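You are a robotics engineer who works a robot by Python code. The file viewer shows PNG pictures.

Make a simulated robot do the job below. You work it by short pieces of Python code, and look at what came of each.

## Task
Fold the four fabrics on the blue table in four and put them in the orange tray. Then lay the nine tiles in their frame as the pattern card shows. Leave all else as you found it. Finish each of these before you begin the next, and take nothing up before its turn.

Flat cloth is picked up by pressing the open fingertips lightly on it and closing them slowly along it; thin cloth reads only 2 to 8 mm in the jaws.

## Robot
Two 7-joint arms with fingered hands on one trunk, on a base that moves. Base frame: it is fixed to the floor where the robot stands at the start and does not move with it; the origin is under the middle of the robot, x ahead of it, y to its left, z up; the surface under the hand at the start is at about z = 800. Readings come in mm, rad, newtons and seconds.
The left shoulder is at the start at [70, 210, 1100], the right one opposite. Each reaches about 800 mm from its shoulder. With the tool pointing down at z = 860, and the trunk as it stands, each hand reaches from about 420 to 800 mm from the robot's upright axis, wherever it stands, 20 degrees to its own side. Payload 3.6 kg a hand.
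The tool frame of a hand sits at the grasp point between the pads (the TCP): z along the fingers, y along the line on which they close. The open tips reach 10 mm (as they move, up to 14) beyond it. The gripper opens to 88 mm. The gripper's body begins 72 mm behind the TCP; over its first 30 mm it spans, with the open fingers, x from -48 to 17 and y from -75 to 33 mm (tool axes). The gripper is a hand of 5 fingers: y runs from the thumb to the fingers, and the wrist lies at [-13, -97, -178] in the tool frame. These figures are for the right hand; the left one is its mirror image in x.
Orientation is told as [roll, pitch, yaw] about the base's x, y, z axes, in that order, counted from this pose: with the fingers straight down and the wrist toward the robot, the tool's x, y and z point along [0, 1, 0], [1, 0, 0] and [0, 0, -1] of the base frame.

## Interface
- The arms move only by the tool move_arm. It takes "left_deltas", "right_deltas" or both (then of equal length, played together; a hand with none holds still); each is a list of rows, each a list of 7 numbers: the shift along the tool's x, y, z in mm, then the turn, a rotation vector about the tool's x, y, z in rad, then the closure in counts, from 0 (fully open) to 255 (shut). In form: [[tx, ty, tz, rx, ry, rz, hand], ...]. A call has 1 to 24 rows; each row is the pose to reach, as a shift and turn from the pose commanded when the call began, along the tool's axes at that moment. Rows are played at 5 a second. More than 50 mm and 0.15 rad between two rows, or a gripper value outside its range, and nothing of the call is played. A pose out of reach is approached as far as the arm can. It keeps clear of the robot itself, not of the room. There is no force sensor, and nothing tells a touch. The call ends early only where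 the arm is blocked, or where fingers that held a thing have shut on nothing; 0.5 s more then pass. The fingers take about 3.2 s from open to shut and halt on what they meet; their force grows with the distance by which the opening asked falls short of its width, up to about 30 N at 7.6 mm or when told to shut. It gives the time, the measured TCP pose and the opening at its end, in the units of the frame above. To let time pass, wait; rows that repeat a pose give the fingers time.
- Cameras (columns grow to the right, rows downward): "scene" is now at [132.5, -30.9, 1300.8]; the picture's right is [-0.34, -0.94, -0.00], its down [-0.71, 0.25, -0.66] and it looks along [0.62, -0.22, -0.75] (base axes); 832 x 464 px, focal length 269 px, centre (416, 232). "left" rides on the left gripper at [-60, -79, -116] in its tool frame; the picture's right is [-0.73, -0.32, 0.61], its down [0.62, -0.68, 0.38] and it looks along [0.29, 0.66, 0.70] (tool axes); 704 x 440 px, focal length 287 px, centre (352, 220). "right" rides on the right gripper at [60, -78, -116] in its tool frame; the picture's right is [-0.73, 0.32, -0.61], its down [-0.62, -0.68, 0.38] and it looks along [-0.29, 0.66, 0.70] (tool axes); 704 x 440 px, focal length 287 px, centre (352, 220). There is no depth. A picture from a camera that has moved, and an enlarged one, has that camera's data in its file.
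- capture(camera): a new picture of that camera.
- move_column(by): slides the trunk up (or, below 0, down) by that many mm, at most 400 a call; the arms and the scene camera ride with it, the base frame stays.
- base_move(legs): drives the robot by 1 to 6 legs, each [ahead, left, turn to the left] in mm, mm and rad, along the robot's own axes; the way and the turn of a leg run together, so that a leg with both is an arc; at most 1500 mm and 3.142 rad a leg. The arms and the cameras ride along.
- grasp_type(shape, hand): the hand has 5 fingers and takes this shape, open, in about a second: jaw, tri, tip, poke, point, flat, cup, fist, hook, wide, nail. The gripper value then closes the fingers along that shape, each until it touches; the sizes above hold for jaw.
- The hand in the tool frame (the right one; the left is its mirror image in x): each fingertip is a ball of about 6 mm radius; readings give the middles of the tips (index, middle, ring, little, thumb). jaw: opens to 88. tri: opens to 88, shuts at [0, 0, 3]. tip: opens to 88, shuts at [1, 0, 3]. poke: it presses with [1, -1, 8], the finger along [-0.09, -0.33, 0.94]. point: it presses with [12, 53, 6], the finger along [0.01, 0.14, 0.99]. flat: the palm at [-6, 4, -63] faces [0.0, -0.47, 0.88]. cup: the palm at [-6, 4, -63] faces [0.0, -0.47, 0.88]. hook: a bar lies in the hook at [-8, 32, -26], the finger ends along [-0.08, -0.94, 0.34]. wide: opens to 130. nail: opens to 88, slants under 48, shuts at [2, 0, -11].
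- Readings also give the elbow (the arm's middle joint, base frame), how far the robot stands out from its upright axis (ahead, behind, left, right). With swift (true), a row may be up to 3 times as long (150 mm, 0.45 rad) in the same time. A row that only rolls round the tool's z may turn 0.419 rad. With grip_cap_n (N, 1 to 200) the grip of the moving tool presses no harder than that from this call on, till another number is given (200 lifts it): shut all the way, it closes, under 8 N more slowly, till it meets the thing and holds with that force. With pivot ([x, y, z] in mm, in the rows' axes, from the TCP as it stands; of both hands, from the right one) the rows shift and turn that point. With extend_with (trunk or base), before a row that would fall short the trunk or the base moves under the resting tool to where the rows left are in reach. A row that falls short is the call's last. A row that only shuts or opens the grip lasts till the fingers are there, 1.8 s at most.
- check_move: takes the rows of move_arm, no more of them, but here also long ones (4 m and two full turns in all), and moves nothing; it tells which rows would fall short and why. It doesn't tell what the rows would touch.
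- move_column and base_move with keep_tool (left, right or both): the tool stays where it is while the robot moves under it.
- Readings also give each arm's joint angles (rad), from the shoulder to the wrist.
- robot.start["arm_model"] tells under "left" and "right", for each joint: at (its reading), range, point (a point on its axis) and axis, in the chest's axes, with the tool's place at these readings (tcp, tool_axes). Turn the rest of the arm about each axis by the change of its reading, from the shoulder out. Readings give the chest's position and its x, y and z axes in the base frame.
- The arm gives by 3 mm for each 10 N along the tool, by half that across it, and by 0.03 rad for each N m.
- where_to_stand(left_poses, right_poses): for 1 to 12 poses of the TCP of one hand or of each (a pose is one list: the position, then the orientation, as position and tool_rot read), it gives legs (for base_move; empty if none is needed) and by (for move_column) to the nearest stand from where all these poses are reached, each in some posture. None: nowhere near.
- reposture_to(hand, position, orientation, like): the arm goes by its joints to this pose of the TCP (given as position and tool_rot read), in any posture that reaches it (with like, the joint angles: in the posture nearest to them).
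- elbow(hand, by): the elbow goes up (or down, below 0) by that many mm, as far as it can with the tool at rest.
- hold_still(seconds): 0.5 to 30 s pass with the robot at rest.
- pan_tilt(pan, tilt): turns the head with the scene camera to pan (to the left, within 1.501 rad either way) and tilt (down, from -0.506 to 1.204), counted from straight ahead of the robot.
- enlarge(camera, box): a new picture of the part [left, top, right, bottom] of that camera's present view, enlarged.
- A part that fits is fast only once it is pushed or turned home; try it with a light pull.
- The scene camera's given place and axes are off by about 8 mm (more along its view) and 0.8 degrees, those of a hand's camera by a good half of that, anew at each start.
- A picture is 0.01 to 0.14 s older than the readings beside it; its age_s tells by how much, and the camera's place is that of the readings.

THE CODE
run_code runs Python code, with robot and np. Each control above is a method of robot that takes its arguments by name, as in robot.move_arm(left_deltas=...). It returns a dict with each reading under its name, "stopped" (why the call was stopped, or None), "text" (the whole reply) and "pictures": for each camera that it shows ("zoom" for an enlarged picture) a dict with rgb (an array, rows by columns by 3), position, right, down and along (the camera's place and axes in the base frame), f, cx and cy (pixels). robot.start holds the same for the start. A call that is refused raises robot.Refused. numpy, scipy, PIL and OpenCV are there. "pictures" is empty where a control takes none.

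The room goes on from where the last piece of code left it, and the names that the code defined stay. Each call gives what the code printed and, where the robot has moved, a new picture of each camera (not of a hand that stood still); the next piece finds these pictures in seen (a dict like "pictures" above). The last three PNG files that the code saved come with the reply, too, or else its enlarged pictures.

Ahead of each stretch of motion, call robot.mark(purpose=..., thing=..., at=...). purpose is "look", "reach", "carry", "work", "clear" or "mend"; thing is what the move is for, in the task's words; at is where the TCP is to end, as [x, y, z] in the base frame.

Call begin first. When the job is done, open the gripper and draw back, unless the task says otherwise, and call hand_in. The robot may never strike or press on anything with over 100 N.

Request:
begin()

```text
The code runs in /workdir/runs/start0.
t: 0.0
left_position: [453.6, -51.3, 1043.5]
left_tool_rot: [0.003, 0.004, 0.004]
left_width: 87.8
left_shape: jaw
left_fingertips: [[-4.8, 49.4, 1.7], [8.4, 49.9, 3.5], [23.2, 50.1, -0.3], [36.3, 47.6, -16.2], [-0.3, -50.2, 1.7]]
left_joint angles: [2.389, 0.155, -1.977, 1.892, 1.623, -1.162, 1.691]
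left_elbow: [288.0, 232.0, 1316.0]
right_position: [342.4, -421.4, 1017.4]
right_tool_rot: [0.0, 0.0, 0.0]
right_width: 87.8
right_shape: jaw
right_fingertips: [[5.3, 49.1, 2.0], [-8.9, 49.9, 3.2], [-23.4, 49.6, -0.1], [-36.1, 47.9, -15.2], [-0.4, -49.4, 0.6]]
right_joint angles: [-1.14, 1.199, 1.628, 2.3, 1.532, -1.412, 0.361]
right_elbow: [-8.0, -507.0, 1066.0]
trunk travel left (down, up): [-636.0, 304.0]
robot x, y, heading: [-4.7, 0.9, 0.001]
stands out: [520.0, 270.0, 300.0, 570.0]
chest position: [1.8, -1.8, 1099.9]
chest axes: [[1.0, 0.0, -0.0016], [0.0, 1.0, 0.0017], [0.0016, -0.0017, 1.0]]
head pan, tilt: [-0.342, 0.846]
at 0 s; pictures: scene, right, left
```

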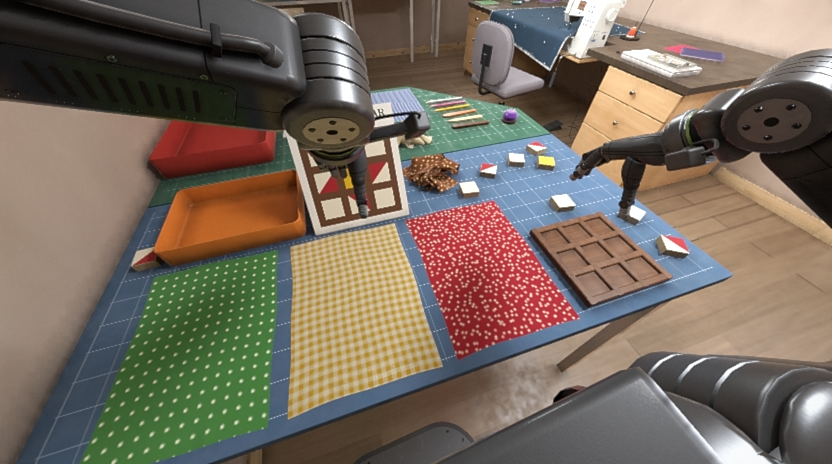

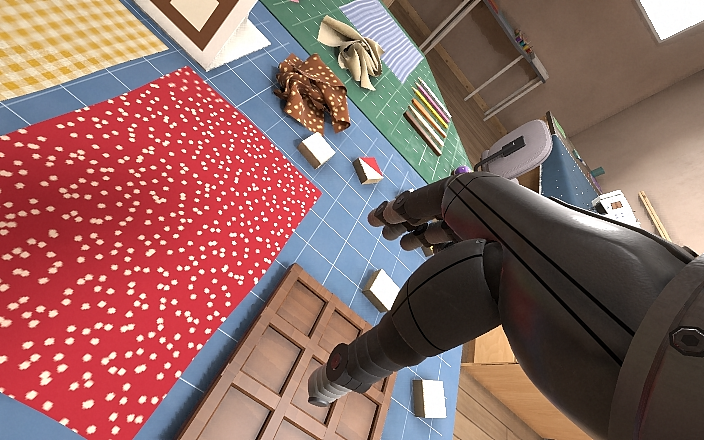

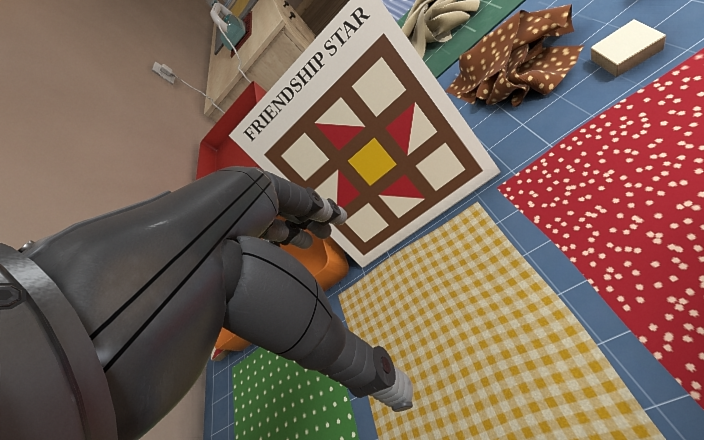

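```python
import numpy as np, cv2, json
from PIL import Image
S=robot.start
print(S.keys())
print({k:(v if k!='rgb' else v.shape) for k,v in S['pictures']['scene'].items()})
print(json.dumps(S['arm_model'],default=lambda o:o.tolist() if hasattr(o,'tolist') else str(o)))
print(S['text'])
r=robot.enlarge(camera='scene',box=[380,110,740,330])
print(r.keys()); print({k:(v if k!='rgb' else v.shape) for k,v in r['pictures']['zoom'].items()})
r2=robot.enlarge(camera='scene',box=[100,80,460,300])
r3=robot.enlarge(camera='left',box=[220,0,620,280])
```

```text
dict_keys(['stopped', 'text', 't', 'left_position', 'left_tool_rot', 'left_width', 'left_shape', 'left_fingertips', 'left_joint angles', 'left_elbow', 'right_position', 'right_tool_rot', 'right_width', 'right_shape', 'right_fingertips', 'right_joint angles', 'right_elbow', 'trunk travel left (down, up)', 'robot x, y, heading', 'stands out', 'chest position', 'chest axes', 'head pan, tilt', 'pictures', 'arm_model'])
{'position': array([ 132.5,  -30.9, 1300.8]), 'right': array([-0.3361, -0.9418, -0.001 ]), 'down': array([-0.7061,  0.2527, -0.6615]), 'along': array([ 0.6233, -0.2216, -0.7499]), 'f': 268.8, 'cx': 416.0, 'cy': 232.0, 'age_s': 0.03, 'rgb': (464, 832, 3)}
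{"left": {"at": [2.38866, 0.15603, -1.97746, 1.89176, 1.62281, -1.16169, 1.6907], "range": [[-1.15192, 2.96706], [-0.40143, 2.56563], [-2.56563, 2.56563], [0.03491, 2.51327], [-2.86234, 2.86234], [-1.41372, 1.41372], [-3.00197, 3.00197]], "point": [[68.2, 144.2, 0.0], [68.2, 212.1, -0.1], [130.3, 226.5, 66.3], [286.3, 233.7, 216.5], [322.9, 144.9, 199.2], [353.4, -35.5, 123.2], [386.4, -35.4, 79.3]], "axis": [[0.0, -1.0, 0.0017], [-0.7308, 0.0011, 0.6826], [-0.6743, -0.1566, -0.7216], [0.6292, 0.3897, -0.6725], [-0.154, 0.9106, 0.3835], [-0.7935, 0.1173, -0.5972], [-0.6015, -0.0013, 0.7989]], "slides": [false, false, false, false, false, false, false], "tcp": [450.2, -47.9, -54.6], "tool_axes": [[-0.0027, 1.0, -0.0004], [1.0, 0.0027, -0.0004], [-0.0004, -0.0004, -1.0]]}, "right": {"at": [-1.13987, 1.19817, 1.62787, 2.29999, 1.53205, -1.41162, 0.36128], "range": [[-1.15192, 2.96706], [-0.40143, 2.56563], [-2.56563, 2.56563], [0.03491, 2.51327], [-2.86234, 2.86234], [-1.41372, 1.41372], [-3.00197, 3.00197]], "point": [[68.2, -140.5, 0.5], [68.2, -208.4, 0.6], [37.8, -294.2, -13.3], [-9.3, -504.8, -32.9], [77.0, -499.4, 12.5], [241.7, -430.1, 97.8], [274.9, -430.2, 53.9]], "axis": [[0.0, -1.0, 0.0017], [-0.4192, 0.0015, 0.9079], [-0.3305, -0.9316, -0.151], [-0.4667, 0.0222, 0.8841], [0.8319, 0.3502, 0.4304], [0.2818, -0.9348, 0.2161], [0.6038, -0.0022, -0.7971]], "slides": [false, false, false, false, false, false, false], "tcp": [339.0, -418.0, -79.8], "tool_axes": [[0.0, 1.0, -0.0028], [1.0, 0.0, 0.0025], [0.0025, -0.0028, -1.0]]}}
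t: 0.0
left_position: [453.6, -51.3, 1043.5]
left_tool_rot: [0.003, 0.004, 0.004]
left_width: 87.8
left_shape: jaw
left_fingertips: [[-4.8, 49.4, 1.7], [8.4, 49.9, 3.5], [23.2, 50.1, -0.3], [36.3, 47.6, -16.2], [-0.3, -50.2, 1.7]]
left_joint angles: [2.389, 0.155, -1.977, 1.892, 1.623, -1.162, 1.691]
left_elbow: [288.0, 232.0, 1316.0]
right_position: [342.4, -421.4, 1017.4]
right_tool_rot: [0.0, 0.0, 0.0]
right_width: 87.8
right_shape: jaw
right_fingertips: [[5.3, 49.1, 2.0], [-8.9, 49.9, 3.2], [-23.4, 49.6, -0.1], [-36.1, 47.9, -15.2], [-0.4, -49.4, 0.6]]
right_joint angles: [-1.14, 1.199, 1.628, 2.3, 1.532, -1.412, 0.361]
right_elbow: [-8.0, -507.0, 1066.0]
trunk travel left (down, up): [-636.0, 304.0]
robot x, y, heading: [-4.7, 0.9, 0.001]
stands out: [520.0, 270.0, 300.0, 570.0]
chest position: [1.8, -1.8, 1099.9]
chest axes: [[1.0, 0.0, -0.0016], [0.0, 1.0, 0.0017], [0.0016, -0.0017, 1.0]]
head pan, tilt: [-0.342, 0.846]
dict_keys(['stopped', 'text', '2.11 times; it has an f, cx and cy of its own', 'pictures'])
{'position': array([ 132.5,  -30.9, 1300.8]), 'right': array([-0.3361, -0.9418, -0.001 ]), 'down': array([-0.7061,  0.2527, -0.6615]), 'along': array([ 0.6233, -0.2216, -0.7499]), 'f': 566.8, 'cx': 112.3, 'cy': 257.3, 'age_s': 0.03, 'rgb': (464, 832, 3)}
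at 0 s; pictures: 002_zoom.png, 003_zoom.png, 004_zoom.png
```

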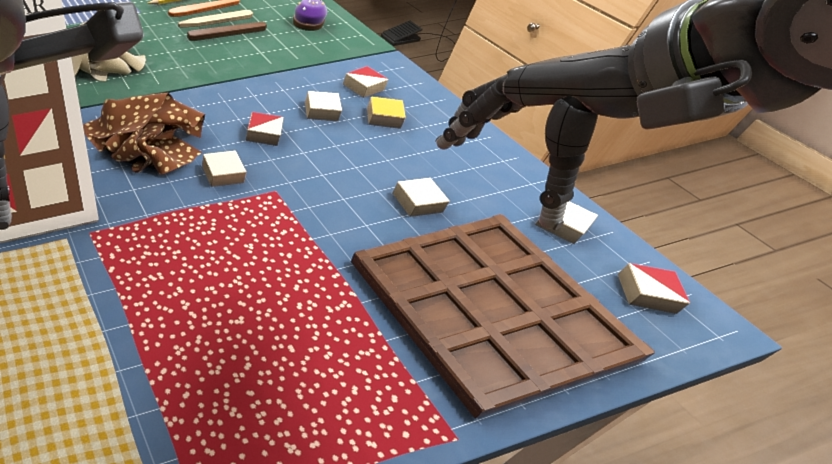

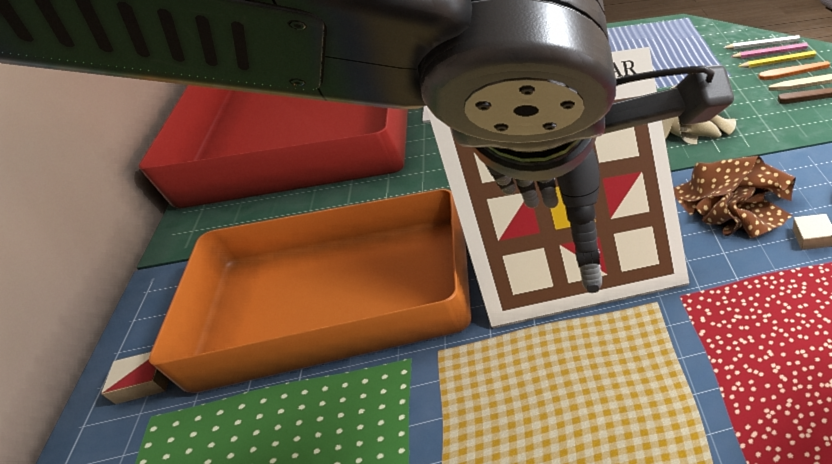

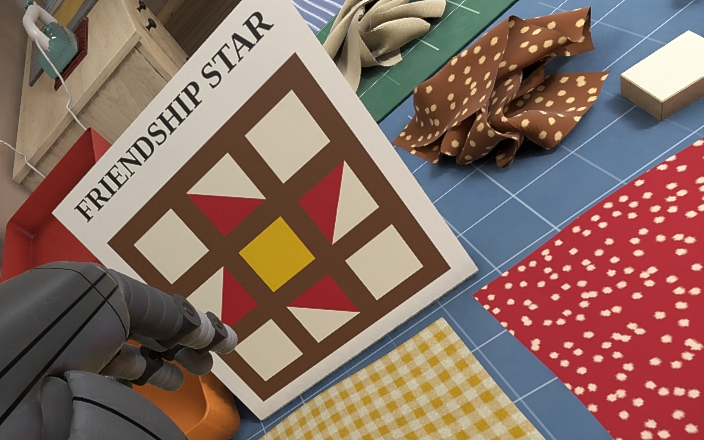

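```python
from scipy.spatial.transform import Rotation as Rot
np.set_printoptions(precision=1,suppress=True,linewidth=160)
def ray(p,u,v):
    d=np.array(p['along'])+np.array(p['right'])*(u-p['cx'])/p['f']+np.array(p['down'])*(v-p['cy'])/p['f']
    return np.array(p['position'],float),d/np.linalg.norm(d)
def onz(p,u,v,z):
    o,d=ray(p,u,v); return o+d*(z-o[2])/d[2]
def proj(p,X):
    X=np.asarray(X,float)-np.array(p['position']); z=X@np.array(p['along'])
    return np.stack([p['cx']+p['f']*(X@np.array(p['right']))/z,p['cy']+p['f']*(X@np.array(p['down']))/z],-1)
def tri(*obs):
    A=np.zeros((3,3));b=np.zeros(3);rs=[]
    for p,u,v in obs:
        o,d=ray(p,u,v);M=np.eye(3)-np.outer(d,d);A+=M;b+=M@o;rs.append((o,M))
    X=np.linalg.solve(A,b); return X,[round(float(np.linalg.norm(M@(X-o))),1) for o,M in rs]
def ortho(p,x0,x1,y0,y1,z,s=1.0,grid=50,name=None):
    # top view: up = +x, left = +y
    H=int((x1-x0)*s);W=int((y1-y0)*s)
    xs=x1-(np.arange(H)+.5)/s; ys=y1-(np.arange(W)+.5)/s
    X=np.stack(list(np.meshgrid(xs,ys,indexing='ij'))+[np.full((H,W),float(z))],-1)
    uv=proj(p,X).astype(np.float32)
    dep=(X-np.array(p['position']))@np.array(p['along'])
    uv[dep<=0]=-10
    im=cv2.remap(np.ascontiguousarray(p['rgb']),uv[...,0]-.5,uv[...,1]-.5,cv2.INTER_CUBIC)
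    if grid:
        for x in range(int(np.ceil(x0/grid))*grid,int(x1)+1,grid):
            r=int((x1-x)*s); cv2.line(im,(0,r),(8,r),(255,255,0),1); cv2.putText(im,str(x),(10,r+4),0,.38,(255,255,0),1)
            for y in range(int(np.ceil(y0/grid))*grid,int(y1)+1,grid):
                c=int((y1-y)*s); cv2.drawMarker(im,(c,r),(0,255,255),cv2.MARKER_CROSS,5,1)
        for y in range(int(np.ceil(y0/grid))*grid,int(y1)+1,grid):
            c=int((y1-y)*s); cv2.putText(im,str(y),(c-12,12),0,.38,(255,255,0),1)
    if name: Image.fromarray(im).save(name)
    return im
P0=S['pictures']
print(tri((P0['scene'],407,221),(P0['right'],190,66),(P0['left'],499,188)))
print(tri((P0['right'],190,66),(P0['left'],499,188)))
print(tri((P0['scene'],495,201),(P0['right'],322,192)))
print(tri((P0['scene'],395,224),(P0['right'],168,48),(P0['left'],478,203)))
print(tri((P0['right'],168,48),(P0['left'],478,203)))
print(tri((P0['scene'],290,246),(P0['left'],338,295)))
ortho(P0['scene'],200,1000,-700,500,800,1.1,name='o1.png');
```

```text
(array([ 601.4, -172.7,  788.9]), [0.7, 7.8, 8.5])
(array([ 601.4, -172.6,  788.4]), [8.1, 8.1])
(array([ 599. , -436.9,  782.3]), [0.2, 0.2])
(array([ 601.3, -139.7,  788.8]), [1.0, 6.6, 7.5])
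(array([ 601.5, -139.4,  787.8]), [7.0, 7.0])
(array([603.5, 116.5, 804.2]), [0.3, 0.3])
at 0 s; pictures: o1.png
```

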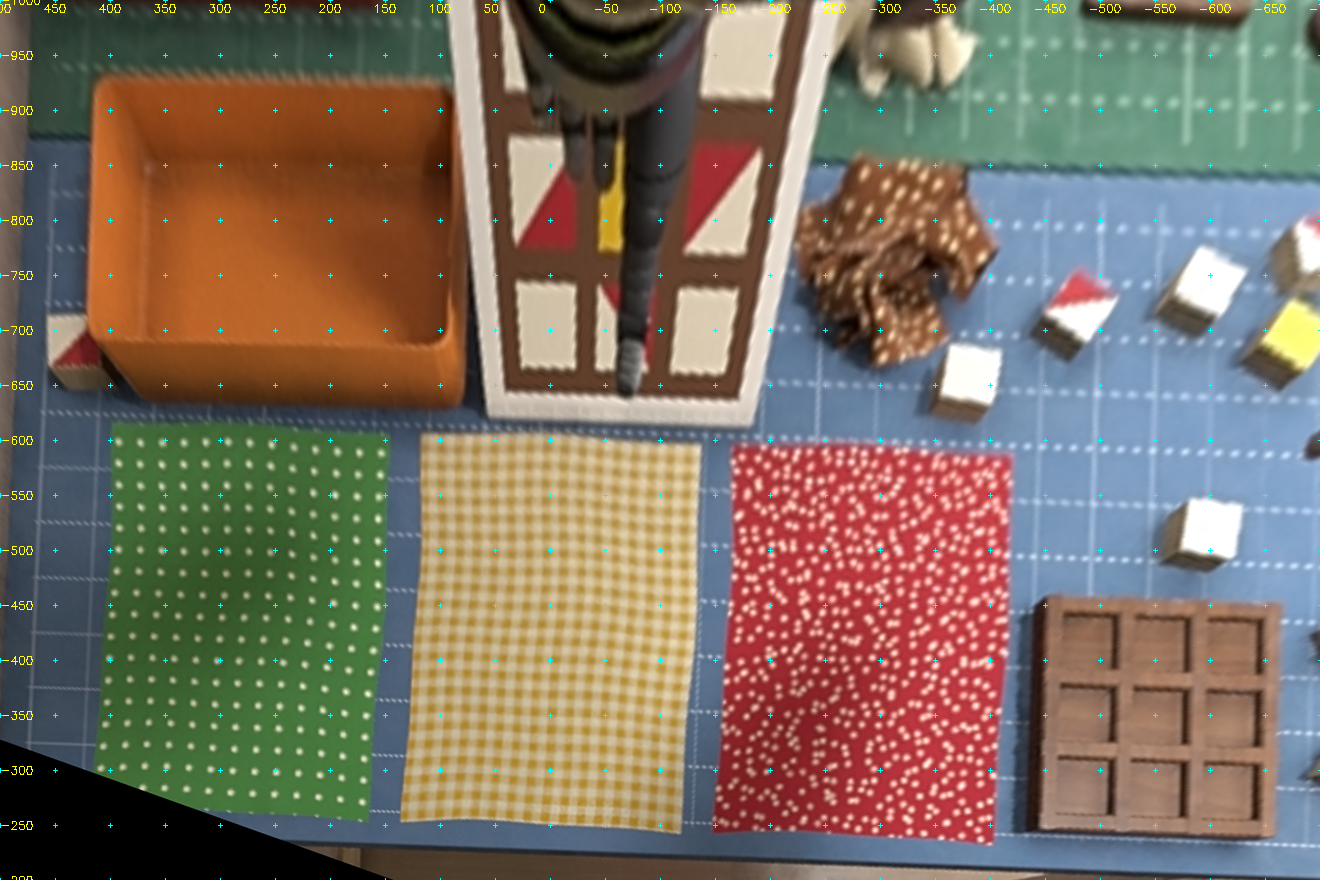

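```python
a=ortho(P0['scene'],200,800,-650,200,800,.8)
b=ortho(P0['right'],200,800,-650,200,800,.8)
c=ortho(P0['left'],200,800,-650,200,800,.8)
Image.fromarray(np.vstack([np.hstack([a,b]),np.hstack([c,(b//2+c//2)])])).save('o1.png')
for k in P0: print(k,{q:v for q,v in P0[k].items() if q!='rgb'})
r=robot.check_move(left_deltas=[[100,0,100,0,0,0,0],[400,-150,230,0,0,0,0]])
print(r)
r=robot.where_to_stand(left_poses=[[390,390,810,0,0,0],[600,390,810,0,0,0],[270,390,810,0,0,0]],right_poses=[[270,180,810,0,0,0],[600,180,810,0,0,0]])
print(r)
print([m for m in dir(robot) if not m.startswith('_')])
```

```text
scene {'position': array([ 132.5,  -30.9, 1300.8]), 'right': array([-0.3, -0.9, -0. ]), 'down': array([-0.7,  0.3, -0.7]), 'along': array([ 0.6, -0.2, -0.7]), 'f': 268.8, 'cx': 416.0, 'cy': 232.0, 'age_s': 0.03}
right {'position': array([ 263.8, -362.2, 1134.4]), 'right': array([ 0.3, -0.7,  0.6]), 'down': array([-0.7, -0.6, -0.4]), 'along': array([ 0.7, -0.3, -0.7]), 'f': 287.3, 'cx': 352.0, 'cy': 220.0, 'age_s': 0.035}
left {'position': array([ 375.9, -111.6, 1160.4]), 'right': array([-0.3, -0.7, -0.6]), 'down': array([-0.7,  0.6, -0.4]), 'along': array([ 0.7,  0.3, -0.7]), 'f': 287.3, 'cx': 352.0, 'cy': 220.0, 'age_s': 0.03}
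{'stopped': None, 'text': 'left hand would fall short: row 2 (row 2: joint 4 at its end (1 is at the shoulder); short by 237.0 mm and 0.0 rad; the last pose is in reach with the trunk moved by 50.0 mm; with extend_with the robot looks for a place from which the rows are in reach)\nleft fingertips at the last pose, as now bent (base frame): [[350.0, 345.0, 813.0], [351.0, 359.0, 812.0], [351.0, 373.0, 815.0], [349.0, 386.0, 831.0], [251.0, 350.0, 814.0]]', 'left hand would fall short': 'row 2 (row 2: joint 4 at its end (1 is at the shoulder); short by 237.0 mm and 0.0 rad; the last pose is in reach with the trunk moved by 50.0 mm; with extend_with the robot looks for a place from which the rows are in reach)', 'left fingertips at the last pose, as now bent (base frame)': [[350.0, 345.0, 813.0], [351.0, 359.0, 812.0], [351.0, 373.0, 815.0], [349.0, 386.0, 831.0], [251.0, 350.0, 814.0]], 'pictures': {}}
{'stopped': None, 'text': 'legs: [[150.0, 150.0, 0.0]]\nby: 200.0', 'legs': [[150.0, 150.0, 0.0]], 'by': 200.0, 'pictures': {}}
['Refused', 'start']
at 0 s; pictures: scene, o1.png
```

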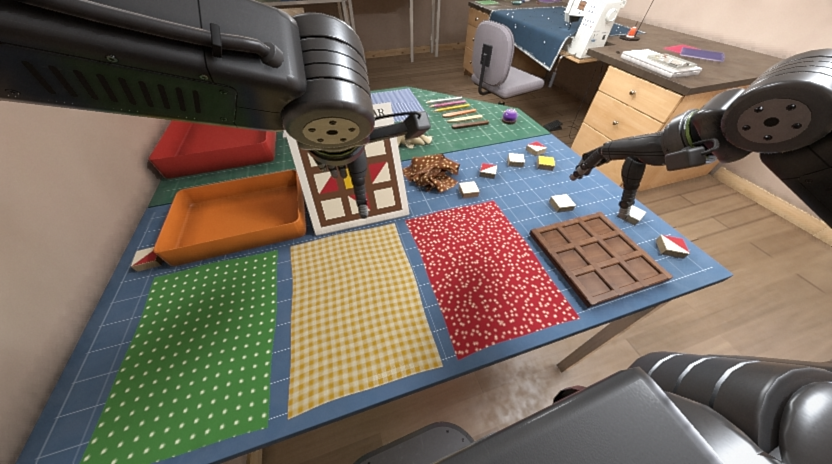

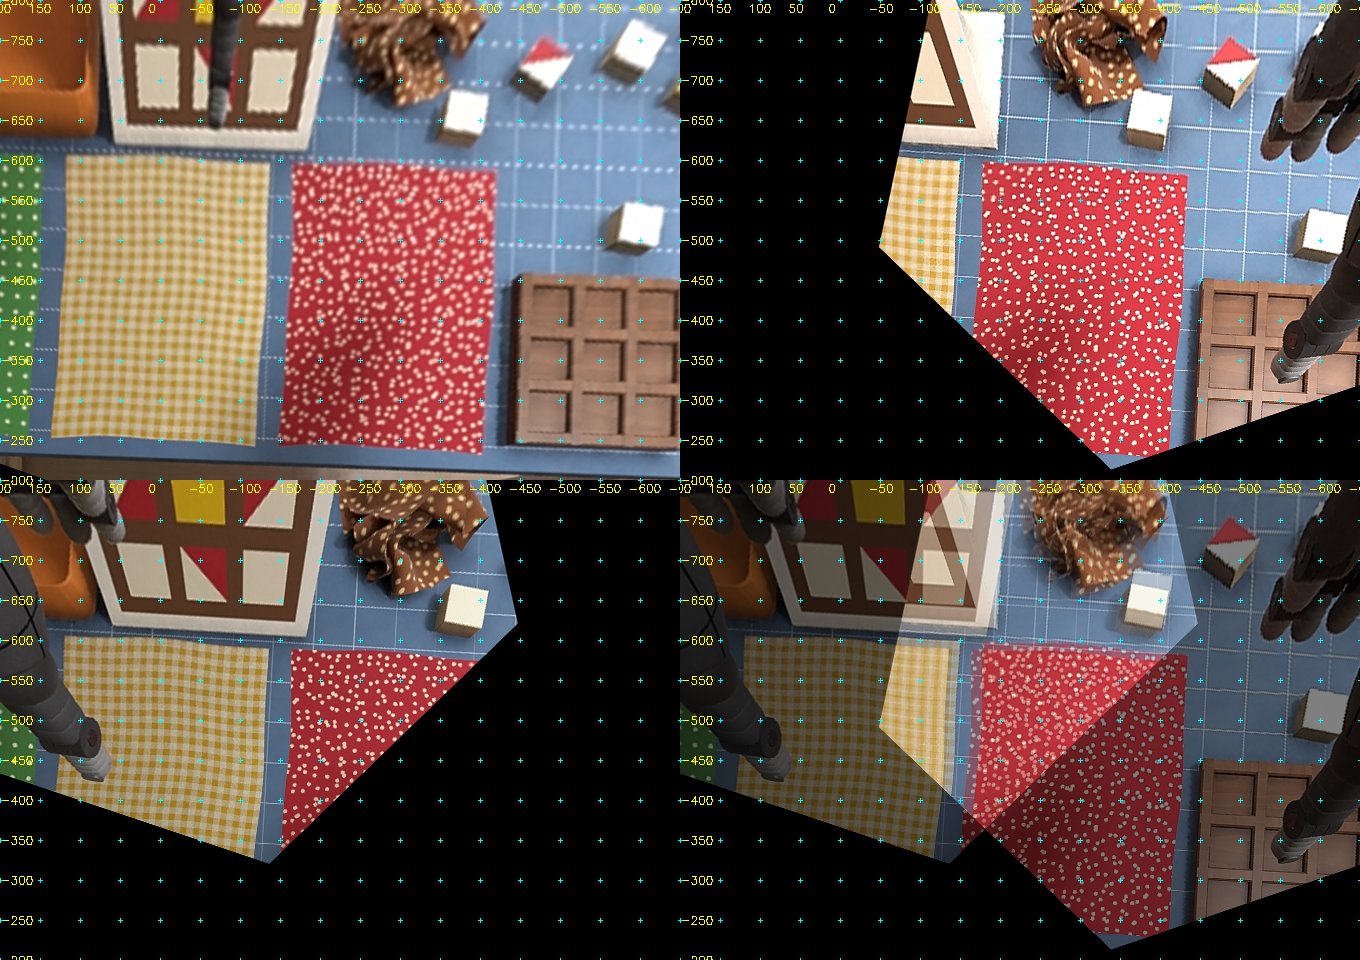

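```python
LOG=[]  # (camera, picture, readings)
def keep(r):
    global ST
    if 'left_position' in r: ST=r
    return r
ST=S
def snap(cams=('scene','left','right')):
    out={}
    for c in cams:
        r=robot.capture(camera=c); p=r['pictures'][c]; out[c]=p
        LOG.append((c,p,{k:v for k,v in ST.items() if k not in('pictures','text')}))
    return out
for c in P0: LOG.append((c,P0[c],{k:v for k,v in S.items() if k not in('pictures','text')}))
robot.mark(purpose='look',thing='green fabric and the wall beside it',at=[453.6,-51.3,1043.5])
r=keep(robot.pan_tilt(pan=0.75,tilt=0.85))
print(r['text'])
P1=snap(('scene',))
```

```text
t: 1.7
left_position: [454.1, -51.2, 1043.9]
left_tool_rot: [0.003, 0.005, 0.004]
left_width: 87.8
left_shape: jaw
left_fingertips: [[-4.8, 49.4, 1.7], [8.4, 49.9, 3.5], [23.2, 50.1, -0.3], [36.3, 47.6, -16.2], [-0.3, -50.2, 1.7]]
left_joint angles: [2.388, 0.155, -1.977, 1.888, 1.625, -1.162, 1.686]
left_elbow: [289.0, 232.0, 1315.9]
right_position: [342.8, -421.2, 1017.5]
right_tool_rot: [0.002, 0.002, 0.0]
right_width: 87.8
right_shape: jaw
right_fingertips: [[5.3, 49.1, 2.0], [-8.9, 49.9, 3.2], [-23.4, 49.6, -0.1], [-36.1, 47.9, -15.2], [-0.4, -49.4, 0.6]]
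right_joint angles: [-1.14, 1.201, 1.627, 2.299, 1.532, -1.412, 0.363]
right_elbow: [-7.0, -507.0, 1067.0]
trunk travel left (down, up): [-636.0, 304.0]
robot x, y, heading: [-4.7, 0.9, 0.001]
stands out: [520.0, 270.0, 300.0, 570.0]
chest position: [1.8, -1.8, 1099.9]
chest axes: [[1.0, 0.0, -0.0016], [0.0, 1.0, 0.0016], [0.0016, -0.0016, 1.0]]
head pan, tilt: [0.752, 0.848]
at 2 s; pictures: scene
```

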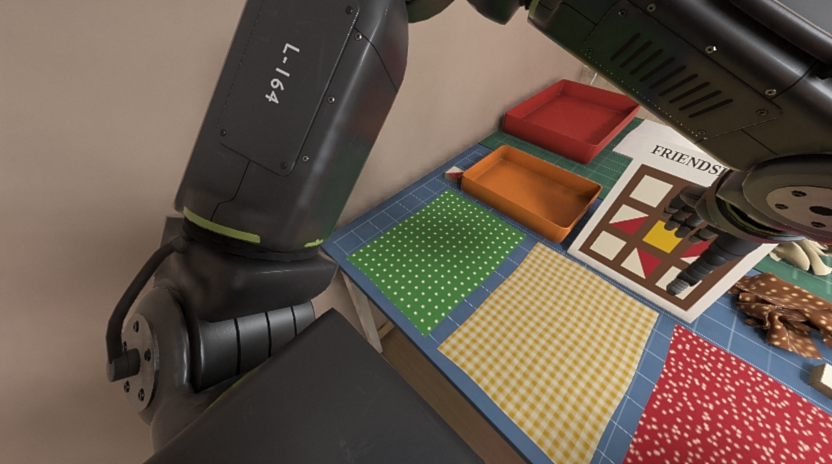

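```python
from scipy.optimize import least_squares
AM=S['arm_model']
R0=np.array([[0,1,0],[1,0,0],[0,0,-1.]]).T   # columns: tool x,y,z in base
def rpy2R(a): return Rot.from_euler('xyz',a).as_matrix()@R0
def R2rpy(R): return Rot.from_matrix(R@R0.T).as_euler('xyz')
def pose(h,st=None):
    st=st or ST; return np.array(st[h+'_position'],float),rpy2R(st[h+'_tool_rot'])
MOD={}
for h in AM:
    m=AM[h]; ax=np.array(m['axis'],float); ax/=np.linalg.norm(ax,axis=1)[:,None]
    MOD[h]=dict(at=np.array(m['at']),rng=np.array(m['range']),pt=np.array(m['point'],float),ax=ax,tcp=np.array(m['tcp'],float),R=Rot.from_matrix(np.array(m['tool_axes']).T).as_matrix())
def rod(a,t):
    K=np.array([[0,-a[2],a[1]],[a[2],0,-a[0]],[-a[1],a[0],0]]); return np.eye(3)+np.sin(t)*K+(1-np.cos(t))*K@K
def fk(h,q):
    m=MOD[h];R=np.eye(3);t=np.zeros(3);pts=[];axs=[]
    for i in range(7):
        pts.append(R@m['pt'][i]+t);axs.append(R@m['ax'][i])
        Ri=rod(m['ax'][i],q[i]-m['at'][i]); t=t+R@(m['pt'][i]-Ri@m['pt'][i]); R=R@Ri
    return R@m['tcp']+t,R@m['R'],np.array(pts),np.array(axs)
def chest(st=None):
    st=st or ST; return np.array(st['chest position'],float),np.array(st['chest axes'],float).T
def stand(x,y,hd,dz): return np.array([x+6.5*np.cos(hd),y+6.5*np.sin(hd),1100+dz]),rod([0,0,1],hd)
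def ik(h,p,R,C,q0,it=60,w0=0.0):
    m=MOD[h];pc=C[1].T@(np.array(p)-C[0]);Rc=C[1].T@R;q=np.array(q0,float)
    lo=m['rng'][:,0]+.03;hi=m['rng'][:,1]-.03
    for k in range(it):
        t,Rt,pts,axs=fk(h,q)
        e=np.r_[(pc-t)/300,Rot.from_matrix(Rc@Rt.T).as_rotvec()]
        if np.linalg.norm(e)<1e-4:break
        J=np.vstack([np.cross(axs,t-pts).T/300,axs.T])
        free=np.ones(7,bool)
        for _ in range(3):
            Jf=J*free; dq=Jf.T@np.linalg.solve(Jf@Jf.T+1e-3*np.eye(6),e)
            bad=((q<=lo+1e-9)&(dq<0))|((q>=hi-1e-9)&(dq>0))
            if not bad.any():break
            free&=~bad
        n=np.abs(dq).max()
        if n>.3:dq*=.3/n
        q=np.clip(q+dq,lo,hi)
    t,Rt,pts,axs=fk(h,q)
    err=np.linalg.norm(pc-t)+300*np.linalg.norm(Rot.from_matrix(Rc@Rt.T).as_rotvec())
    return q,err,(C[1]@pts.T).T+C[0]
rng=np.random.default_rng(0)
def sols(h,p,R,C,n=40):
    m=MOD[h];out=[]
    for i in range(n):
        q0=rng.uniform(m['rng'][:,0]*.7,m['rng'][:,1]*.7)
        q,e,pts=ik(h,p,R,C,q0)
        if e<1: out.append((q,pts,np.minimum(q-m['rng'][:,0],m['rng'][:,1]-q).min()))
    return sorted(out,key=lambda s:-s[2])
np.set_printoptions(precision=2,suppress=True,linewidth=170)
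for h in('left','right'):
    t,R,pts,_=fk(h,ST[h+'_joint angles']);C=chest();print(C[1]@t+C[0],ST[h+'_position'],(C[1]@pts.T).T[[1,3,5]]+C[0])
    print(fk(h,np.zeros(7))[2], fk(h,np.zeros(7))[:2])
for dz in(100,200):
  C=stand(-40,100,0,dz)
  for h,p,yaw in(('left',[285,385,805],-.5),('left',[590,375,805],-.5),('right',[285,190,805],.5),('right',[590,175,805],.5)):
    s=sols(h,p,rpy2R([0,0,yaw]),C,30)
    print(dz,h,p,len(s))
    for q,pts,mg in s[:3]: print('   ',q,pts[3].round(),round(mg,2))
```

```text
[ 452.34  -49.99 1044.84] [454.1, -51.2, 1043.9] [[  70.    210.3  1100.03]
 [ 288.6   231.23 1316.2 ]
 [ 356.03  -37.9  1222.93]]
[[  68.2   144.2     0.  ]
 [  68.21  212.1    -0.13]
 [  68.32  211.93  -92.17]
 [  97.75  211.61 -306.84]
 [  68.74  211.39 -400.02]
 [  69.05  211.05 -598.14]
 [  69.11  210.92 -653.06]] (array([  39.75,  198.07, -798.41]), array([[ 0. ,  0.8, -0.6],
       [ 1. , -0. , -0. ],
       [-0. , -0.6, -0.8]]))
[ 341.2  -419.28 1018.85] [342.8, -421.2, 1017.5] [[  70.   -210.2  1100.06]
 [  -6.78 -506.79 1066.55]
 [ 244.41 -431.78 1196.7 ]]
[[  68.2  -140.5     0.5 ]
 [  68.21 -208.4     0.61]
 [  68.37 -208.59  -91.47]
 [  97.79 -208.93 -306.16]
 [  68.83 -209.07 -399.43]
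 [  69.21 -209.45 -597.43]
 [  69.26 -209.51 -652.47]] (array([  39.86, -197.17, -797.79]), array([[-0. ,  0.8, -0.6],
       [ 1. , -0. , -0. ],
       [-0. , -0.6, -0.8]]))
100 left [285, 385, 805] 19
    [-0.58  0.53  0.26  2.27  0.81 -1.1  -0.38] [-85. 473. 966.] 0.24
    [-0.59  0.56  0.25  2.27  0.81 -1.08 -0.36] [-84. 480. 970.] 0.24
    [-0.58  0.53  0.26  2.27  0.81 -1.11 -0.38] [-85. 472. 965.] 0.24
100 left [590, 375, 805] 21
    [ 1.07  0.77 -1.44  1.12  1.48 -0.58 -0.22] [ 248.  505. 1089.] 0.83
    [ 1.28  0.76 -1.83  1.12  1.73 -0.43 -0.23] [ 264.  503. 1123.] 0.74
    [ 0.92  0.74 -1.14  1.12  1.32 -0.71 -0.26] [ 237.  499. 1061.] 0.71
100 right [285, 190, 805] 24
    [-0.29 -0.21 -0.73  2.02 -0.4  -1.27  0.05] [-30. -25. 911.] 0.15
    [ 1.37  0.02 -2.2   2.02  0.4  -1.28  1.94] [ 333.  -91. 1123.] 0.14
    [ 1.36  0.02 -2.2   2.02  0.39 -1.28  1.93] [ 332.  -92. 1121.] 0.13
100 right [590, 175, 805] 17
    [ 1.12 -0.   -1.52  0.83  0.86 -0.73  0.56] [ 312.  -79. 1068.] 0.4
    [ 1.19 -0.   -1.68  0.83  0.96 -0.67  0.63] [ 318.  -78. 1083.] 0.4
    [ 1.25 -0.02 -1.82  0.83  1.06 -0.61  0.69] [ 323.  -76. 1097.] 0.39
200 left [285, 385, 805] 24
    [-0.54  0.66 -0.03  1.95  0.77 -0.71 -0.36] [ -65.  500. 1077.] 0.56
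    [-0.54  0.71 -0.07  1.95  0.76 -0.67 -0.3 ] [ -60.  511. 1084.] 0.56
    [-0.54  0.56  0.04  1.95  0.79 -0.78 -0.47] [ -74.  475. 1062.] 0.56
200 left [590, 375, 805] 20
    [ 0.8   0.48 -0.96  0.66  1.44 -0.6  -0.7 ] [ 249.  432. 1114.] 0.62
    [ 0.79  0.47 -0.94  0.66  1.42 -0.61 -0.71] [ 249.  431. 1113.] 0.62
    [ 0.8   0.48 -0.96  0.66  1.43 -0.6  -0.7 ] [ 249.  431. 1114.] 0.62
200 right [285, 190, 805] 18
    [-0.15 -0.02 -0.83  1.72 -0.34 -1.02  0.37] [  8. -82. 995.] 0.38
    [-0.16 -0.02 -0.83  1.72 -0.34 -1.02  0.37] [  7. -82. 995.] 0.38
    [-0.    0.1  -1.01  1.72 -0.29 -1.08  0.59] [  50. -115.  993.] 0.33
200 right [590, 175, 805] 0
at 2 s; pictures: none, as the robot has not moved
```

```python
Z1=robot.enlarge(camera='left',box=[435,0,605,110])['pictures']['zoom']
Z2=robot.enlarge(camera='right',box=[235,40,395,140])['pictures']['zoom']
Z3=robot.enlarge(camera='left',box=[130,0,350,140])['pictures']['zoom']
```

```text
at 2 s; pictures: 011_zoom.png, 012_zoom.png, 013_zoom.png
```

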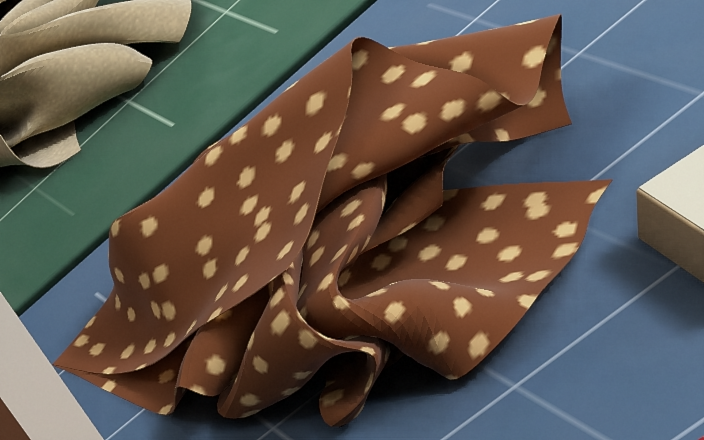

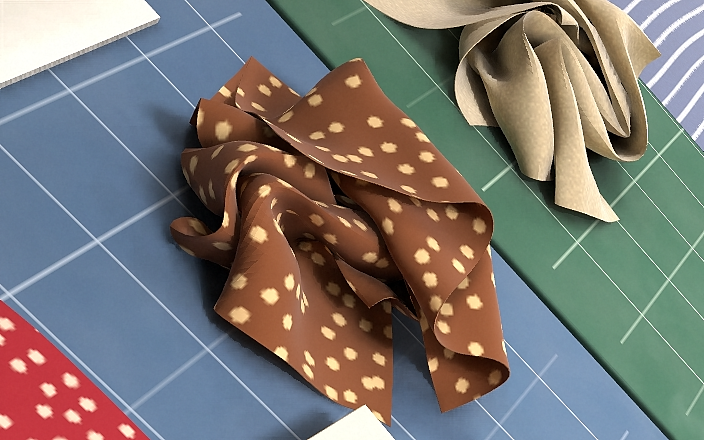

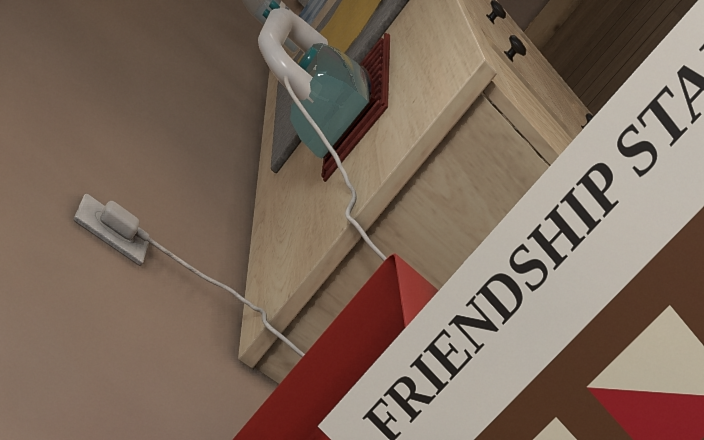

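```python
def swivel(h,p,R,C,n=60):
    s=sols(h,p,R,C,n)
    s=sorted(s,key=lambda a:a[1][3][2])
    last=None
    for q,pts,mg in s:
        if last is None or np.linalg.norm(pts[3]-last)>45:
            print('   ',q,pts[3].round(),round(mg,2)); last=pts[3]
for dz in(120,200):
  C=stand(-5,0,0,dz)
  for h,p,yaw in(('left',[290,105,808],-.4),('left',[550,95,815],-.4),('right',[285,-95,808],.4)):
    print(dz,h,p); swivel(h,p,rpy2R([0,0,yaw]),C)
```

```text
120 left [290, 105, 808]
    [-0.55  0.19 -0.33  2.38  0.   -1.16 -0.03] [-64. 261. 947.] 0.13
    [-0.49  0.34 -0.42  2.38 -0.01 -1.16  0.16] [-43. 304. 948.] 0.13
    [-0.59  0.04 -0.25  2.38  0.02 -1.16 -0.21] [-78. 216. 949.] 0.13
    [-0.4   0.5  -0.54  2.38 -0.03 -1.16  0.36] [-14. 345. 955.] 0.13
    [-0.29  0.63 -0.67  2.38 -0.05 -1.17  0.54] [ 19. 379. 966.] 0.13
    [-0.65 -0.28 -0.1   2.38  0.05 -1.17 -0.58] [-85. 123. 969.] 0.12
    [-0.21  0.7  -0.76  2.38 -0.05 -1.18  0.65] [ 39. 395. 974.] 0.13
    [-0.66 -0.35 -0.07  2.38  0.05 -1.18 -0.66] [-82. 104. 975.] 0.05
    [-0.    0.83 -1.    2.38 -0.07 -1.19  0.87] [ 85. 421. 994.] 0.13
    [ 0.28  0.91 -1.3   2.38 -0.08 -1.2   1.09] [ 135.  436. 1019.] 0.13
    [ 0.63  0.93 -1.68  2.38 -0.08 -1.22  1.32] [ 189.  439. 1050.] 0.13
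    [ 0.92  0.87 -2.    2.38 -0.09 -1.24  1.53] [ 235.  430. 1079.] 0.13
    [ 1.18  0.76 -2.29  2.38 -0.09 -1.26  1.77] [ 283.  407. 1112.] 0.13
120 left [550, 95, 815]
    [ 0.3   0.04 -0.25  1.58  0.2  -1.23 -0.14] [188. 216. 935.] 0.19
    [ 0.27 -0.14 -0.07  1.58  0.09 -1.25 -0.34] [180. 167. 936.] 0.16
    [ 0.31  0.08 -0.29  1.58  0.22 -1.22 -0.1 ] [190. 227. 937.] 0.19
    [ 0.28 -0.36  0.17  1.58 -0.06 -1.26 -0.58] [178. 108. 951.] 0.04
    [ 0.41  0.29 -0.56  1.58  0.36 -1.15  0.16] [211. 285. 956.] 0.27
    [ 0.59  0.48 -0.89  1.58  0.49 -1.04  0.44] [243. 334. 996.] 0.38
    [ 0.91  0.61 -1.37  1.58  0.59 -0.87  0.76] [ 285.  364. 1060.] 0.54
    [ 1.17  0.61 -1.75  1.59 -2.51  0.74 -2.12] [ 314.  365. 1112.] 0.35
    [ 1.39  0.55 -2.06  1.58 -2.52  0.63 -1.86] [ 338.  350. 1156.] 0.34
    [ 1.62  0.38 -2.45  1.58 -2.65  0.48 -1.41] [ 362.  309. 1212.] 0.12
120 right [285, -95, 808]
    [-0.55  0.21 -0.37  2.38 -0.03 -1.15  0.02] [ -65. -262.  948.] 0.13
    [-0.6   0.06 -0.29  2.38 -0.01 -1.15 -0.16] [ -80. -218.  952.] 0.13
    [-0.44  0.43 -0.52  2.38 -0.06 -1.16  0.3 ] [ -27. -325.  952.] 0.13
    [-0.63 -0.06 -0.23  2.38 -0.   -1.15 -0.3 ] [ -88. -185.  957.] 0.13
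    [-0.23  0.67 -0.77  2.38 -0.08 -1.19  0.63] [  33. -383.  970.] 0.13
    [-0.67 -0.27 -0.14  2.38  0.02 -1.15 -0.55] [ -91. -122.  972.] 0.13
    [-0.17  0.71 -0.83  2.38 -0.09 -1.19  0.7 ] [  47. -393.  975.] 0.13
    [-0.68 -0.37 -0.1   2.38  0.03 -1.15 -0.66] [-88. -96. 981.] 0.03
    [-0.01  0.8  -1.02  2.38 -0.09 -1.21  0.87] [  84. -413.  990.] 0.13
    [ 0.24  0.88 -1.28  2.38 -0.1  -1.22  1.07] [ 130. -427. 1012.] 0.13
    [ 0.54  0.9  -1.61  2.38 -0.1  -1.24  1.28] [ 179. -431. 1038.] 0.13
    [ 0.91  0.84 -2.01  2.38 -0.1  -1.27  1.54] [ 239. -420. 1075.] 0.13
    [ 1.15  0.74 -2.27  2.38 -0.09 -1.29  1.76] [ 283. -398. 1105.] 0.13
200 left [290, 105, 808]
    [-0.51  0.28 -0.39  2.1  -0.02 -0.89  0.09] [ -53.  285. 1027.] 0.41
    [-0.58  0.09 -0.26  2.1   0.04 -0.89 -0.17] [ -73.  233. 1028.] 0.41
    [-0.45  0.41 -0.5   2.1  -0.07 -0.89  0.28] [ -31.  320. 1030.] 0.41
    [-0.6   0.01 -0.2   2.1   0.07 -0.89 -0.29] [ -79.  209. 1030.] 0.41
    [-0.42  0.45 -0.55  2.1  -0.08 -0.9   0.36] [ -22.  333. 1032.] 0.41
    [-0.31  0.58 -0.7   2.1  -0.12 -0.91  0.57] [   9.  365. 1039.] 0.41
    [-0.63 -0.21 -0.06  2.1   0.13 -0.92 -0.58] [ -82.  145. 1040.] 0.19
    [-0.24  0.65 -0.8   2.1  -0.15 -0.93  0.69] [  30.  381. 1045.] 0.41
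    [-0.63 -0.29 -0.02  2.1   0.15 -0.93 -0.69] [ -79.  123. 1045.] 0.11
    [-0.09  0.74 -0.98  2.1  -0.18 -0.95  0.87] [  64.  400. 1056.] 0.41
    [ 0.11  0.81 -1.22  2.11 -0.2  -0.98  1.07] [ 105.  416. 1071.] 0.41
    [ 0.4   0.85 -1.56  2.11 -0.22 -1.03  1.31] [ 157.  423. 1092.] 0.39
    [ 0.64  0.83 -1.84  2.11 -0.23 -1.07  1.5 ] [ 200.  418. 1112.] 0.35
    [ 0.87  0.76 -2.11  2.11 -0.23 -1.11  1.7 ] [ 243.  404. 1133.] 0.31
    [ 1.11  0.6  -2.42  2.11 -0.21 -1.16  1.97] [ 296.  370. 1162.] 0.15
200 left [550, 95, 815]
    [ 0.26 -0.05 -0.15  1.34  0.16 -0.98 -0.29] [ 177.  191. 1012.] 0.35
    [ 0.32  0.15 -0.44  1.34  0.28 -0.93 -0.02] [ 192.  246. 1019.] 0.48
    [ 0.26 -0.26  0.13  1.34  0.04 -1.   -0.55] [ 174.  136. 1020.] 0.14
    [ 0.34  0.19 -0.49  1.34  0.3  -0.92  0.03] [ 197.  255. 1022.] 0.5
    [ 0.27 -0.31  0.19  1.34  0.01 -1.   -0.61] [ 175.  125. 1024.] 0.1
    [ 0.35  0.21 -0.53  1.34  0.31 -0.91  0.06] [ 199.  261. 1024.] 0.5
    [ 0.27 -0.31  0.19  1.34  0.   -1.   -0.61] [ 176.  123. 1024.] 0.09
    [ 0.36  0.22 -0.54  1.34  0.32 -0.91  0.07] [ 200.  263. 1025.] 0.51
    [ 0.27 -0.33  0.23  1.34 -0.01 -1.   -0.64] [ 176.  117. 1027.] 0.07
    [ 0.4   0.27 -0.64  1.34  0.35 -0.89  0.15] [ 208.  277. 1032.] 0.53
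    [ 0.59  0.44 -1.03  1.34  0.45 -0.78  0.47] [ 243.  319. 1068.] 0.63
    [ 0.87  0.51 -1.51  1.34  0.51 -0.65  0.84] [ 287.  337. 1120.] 0.76
    [ 1.13  0.48 -1.93  1.34  0.49 -0.54  1.22] [ 323.  329. 1169.] 0.63
200 right [285, -95, 808]
    [-0.54  0.23 -0.38  2.11 -0.04 -0.88  0.06] [ -61. -269. 1028.] 0.41
    [-0.43  0.43 -0.56  2.11 -0.11 -0.9   0.36] [ -26. -323. 1031.] 0.41
    [-0.62 -0.07 -0.18  2.11  0.06 -0.88 -0.37] [ -85. -183. 1035.] 0.33
    [-0.33  0.56 -0.71  2.11 -0.15 -0.92  0.56] [   5. -356. 1038.] 0.41
    [-0.64 -0.23 -0.08  2.11  0.11 -0.9  -0.58] [ -86. -137. 1044.] 0.17
    [-0.21  0.65 -0.85  2.11 -0.18 -0.94  0.73] [  35. -378. 1046.] 0.41
    [-0.65 -0.25 -0.07  2.11  0.12 -0.9  -0.62] [ -85. -130. 1046.] 0.15
    [-0.2   0.66 -0.87  2.11 -0.18 -0.94  0.75] [  37. -380. 1046.] 0.41
    [-0.65 -0.36  0.    2.11  0.14 -0.92 -0.76] [ -81. -100. 1054.] 0.04
    [ 0.06  0.78 -1.19  2.11 -0.22 -0.99  1.04] [  96. -406. 1065.] 0.41
    [ 0.49  0.82 -1.68  2.11 -0.24 -1.06  1.39] [ 175. -414. 1097.] 0.35
    [ 0.87  0.72 -2.13  2.11 -0.23 -1.14  1.72] [ 248. -394. 1131.] 0.28
    [ 1.13  0.53 -2.47  2.11 -0.2  -1.2   2.04] [ 308. -349. 1165.] 0.1
at 2 s; pictures: none, as the robot has not moved
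```

```python
p=P0['scene']
print('leg foot',onz(p,561,370,0),onz(p,570,366,0),'base plate',[onz(p,440,424,z).round() for z in(100,200,300)])
print('table corner',onz(p,732,275,800))
print('left leg foot',onz(P1['scene'],380,352,0),'corner',onz(P1['scene'],322,246,800))
for uv in((407,221),(495,201),(579,319),(457,358)): print(onz(p,*uv,800))
Z=robot.enlarge(camera='scene',box=[290,130,560,370])['pictures']['zoom']
```

```text
leg foot [ 227.36 -746.79    0.  ] [ 227.32 -795.79    0.  ] base plate [array([ 220., -154.,  100.]), array([ 213., -144.,  200.]), array([ 205., -133.,  300.])]
table corner [ 199.84 -783.86  800.  ]
left leg foot [294.65 456.91  -0.  ] corner [251.08 491.16 800.  ]
[ 592.18 -169.76  800.  ]
[ 582.8  -422.93  800.  ]
[ 231.64 -399.99  800.  ]
[ 246.37 -147.49  800.  ]
at 2 s; pictures: 014_zoom.png
```

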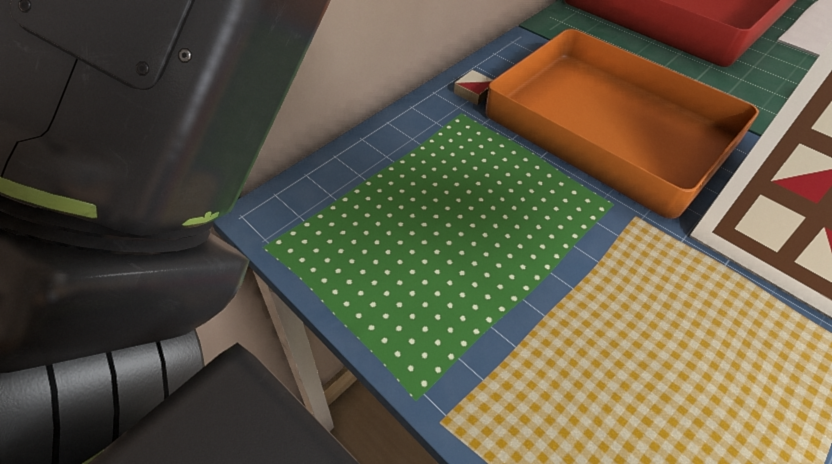

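```python
robot.mark(purpose='reach',thing='red fabric',at=[290,-180,900])
r=keep(robot.move_column(by=180)); print(r['stopped'],r['chest position']); snap(('left','right'))
r=keep(robot.base_move(legs=[[-35,-280,0]])); print(r['stopped'])
r=keep(robot.pan_tilt(pan=0,tilt=1.05)); print(r['text'])
P2=snap()
```

```text
None [1.8, -2.0, 1280.9]
None
t: 8.2
left_position: [419.0, -328.9, 1223.4]
left_tool_rot: [0.003, 0.005, 0.004]
left_width: 87.8
left_shape: jaw
left_fingertips: [[-4.8, 49.4, 1.7], [8.4, 49.9, 3.5], [23.2, 50.1, -0.3], [36.3, 47.6, -16.2], [-0.3, -50.2, 1.7]]
left_joint angles: [2.386, 0.155, -1.977, 1.892, 1.621, -1.162, 1.691]
left_elbow: [254.0, -46.0, 1496.0]
right_position: [307.8, -698.9, 1197.3]
right_tool_rot: [0.002, 0.002, 0.0]
right_width: 87.8
right_shape: jaw
right_fingertips: [[5.3, 49.1, 2.0], [-8.9, 49.9, 3.2], [-23.4, 49.6, -0.1], [-36.1, 47.9, -15.2], [-0.4, -49.4, 0.6]]
right_joint angles: [-1.131, 1.197, 1.62, 2.3, 1.531, -1.414, 0.361]
right_elbow: [-42.0, -784.0, 1246.0]
trunk travel left (down, up): [-816.0, 124.0]
robot x, y, heading: [-35.5, -279.4, 0.002]
stands out: [520.0, 270.0, 300.0, 570.0]
chest position: [-32.7, -279.5, 1280.4]
chest axes: [[1.0, 0.0002, -0.0016], [-0.0002, 1.0, 0.0017], [0.0016, -0.0017, 1.0]]
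head pan, tilt: [0.002, 1.052]
at 8 s; pictures: scene, right, left
```

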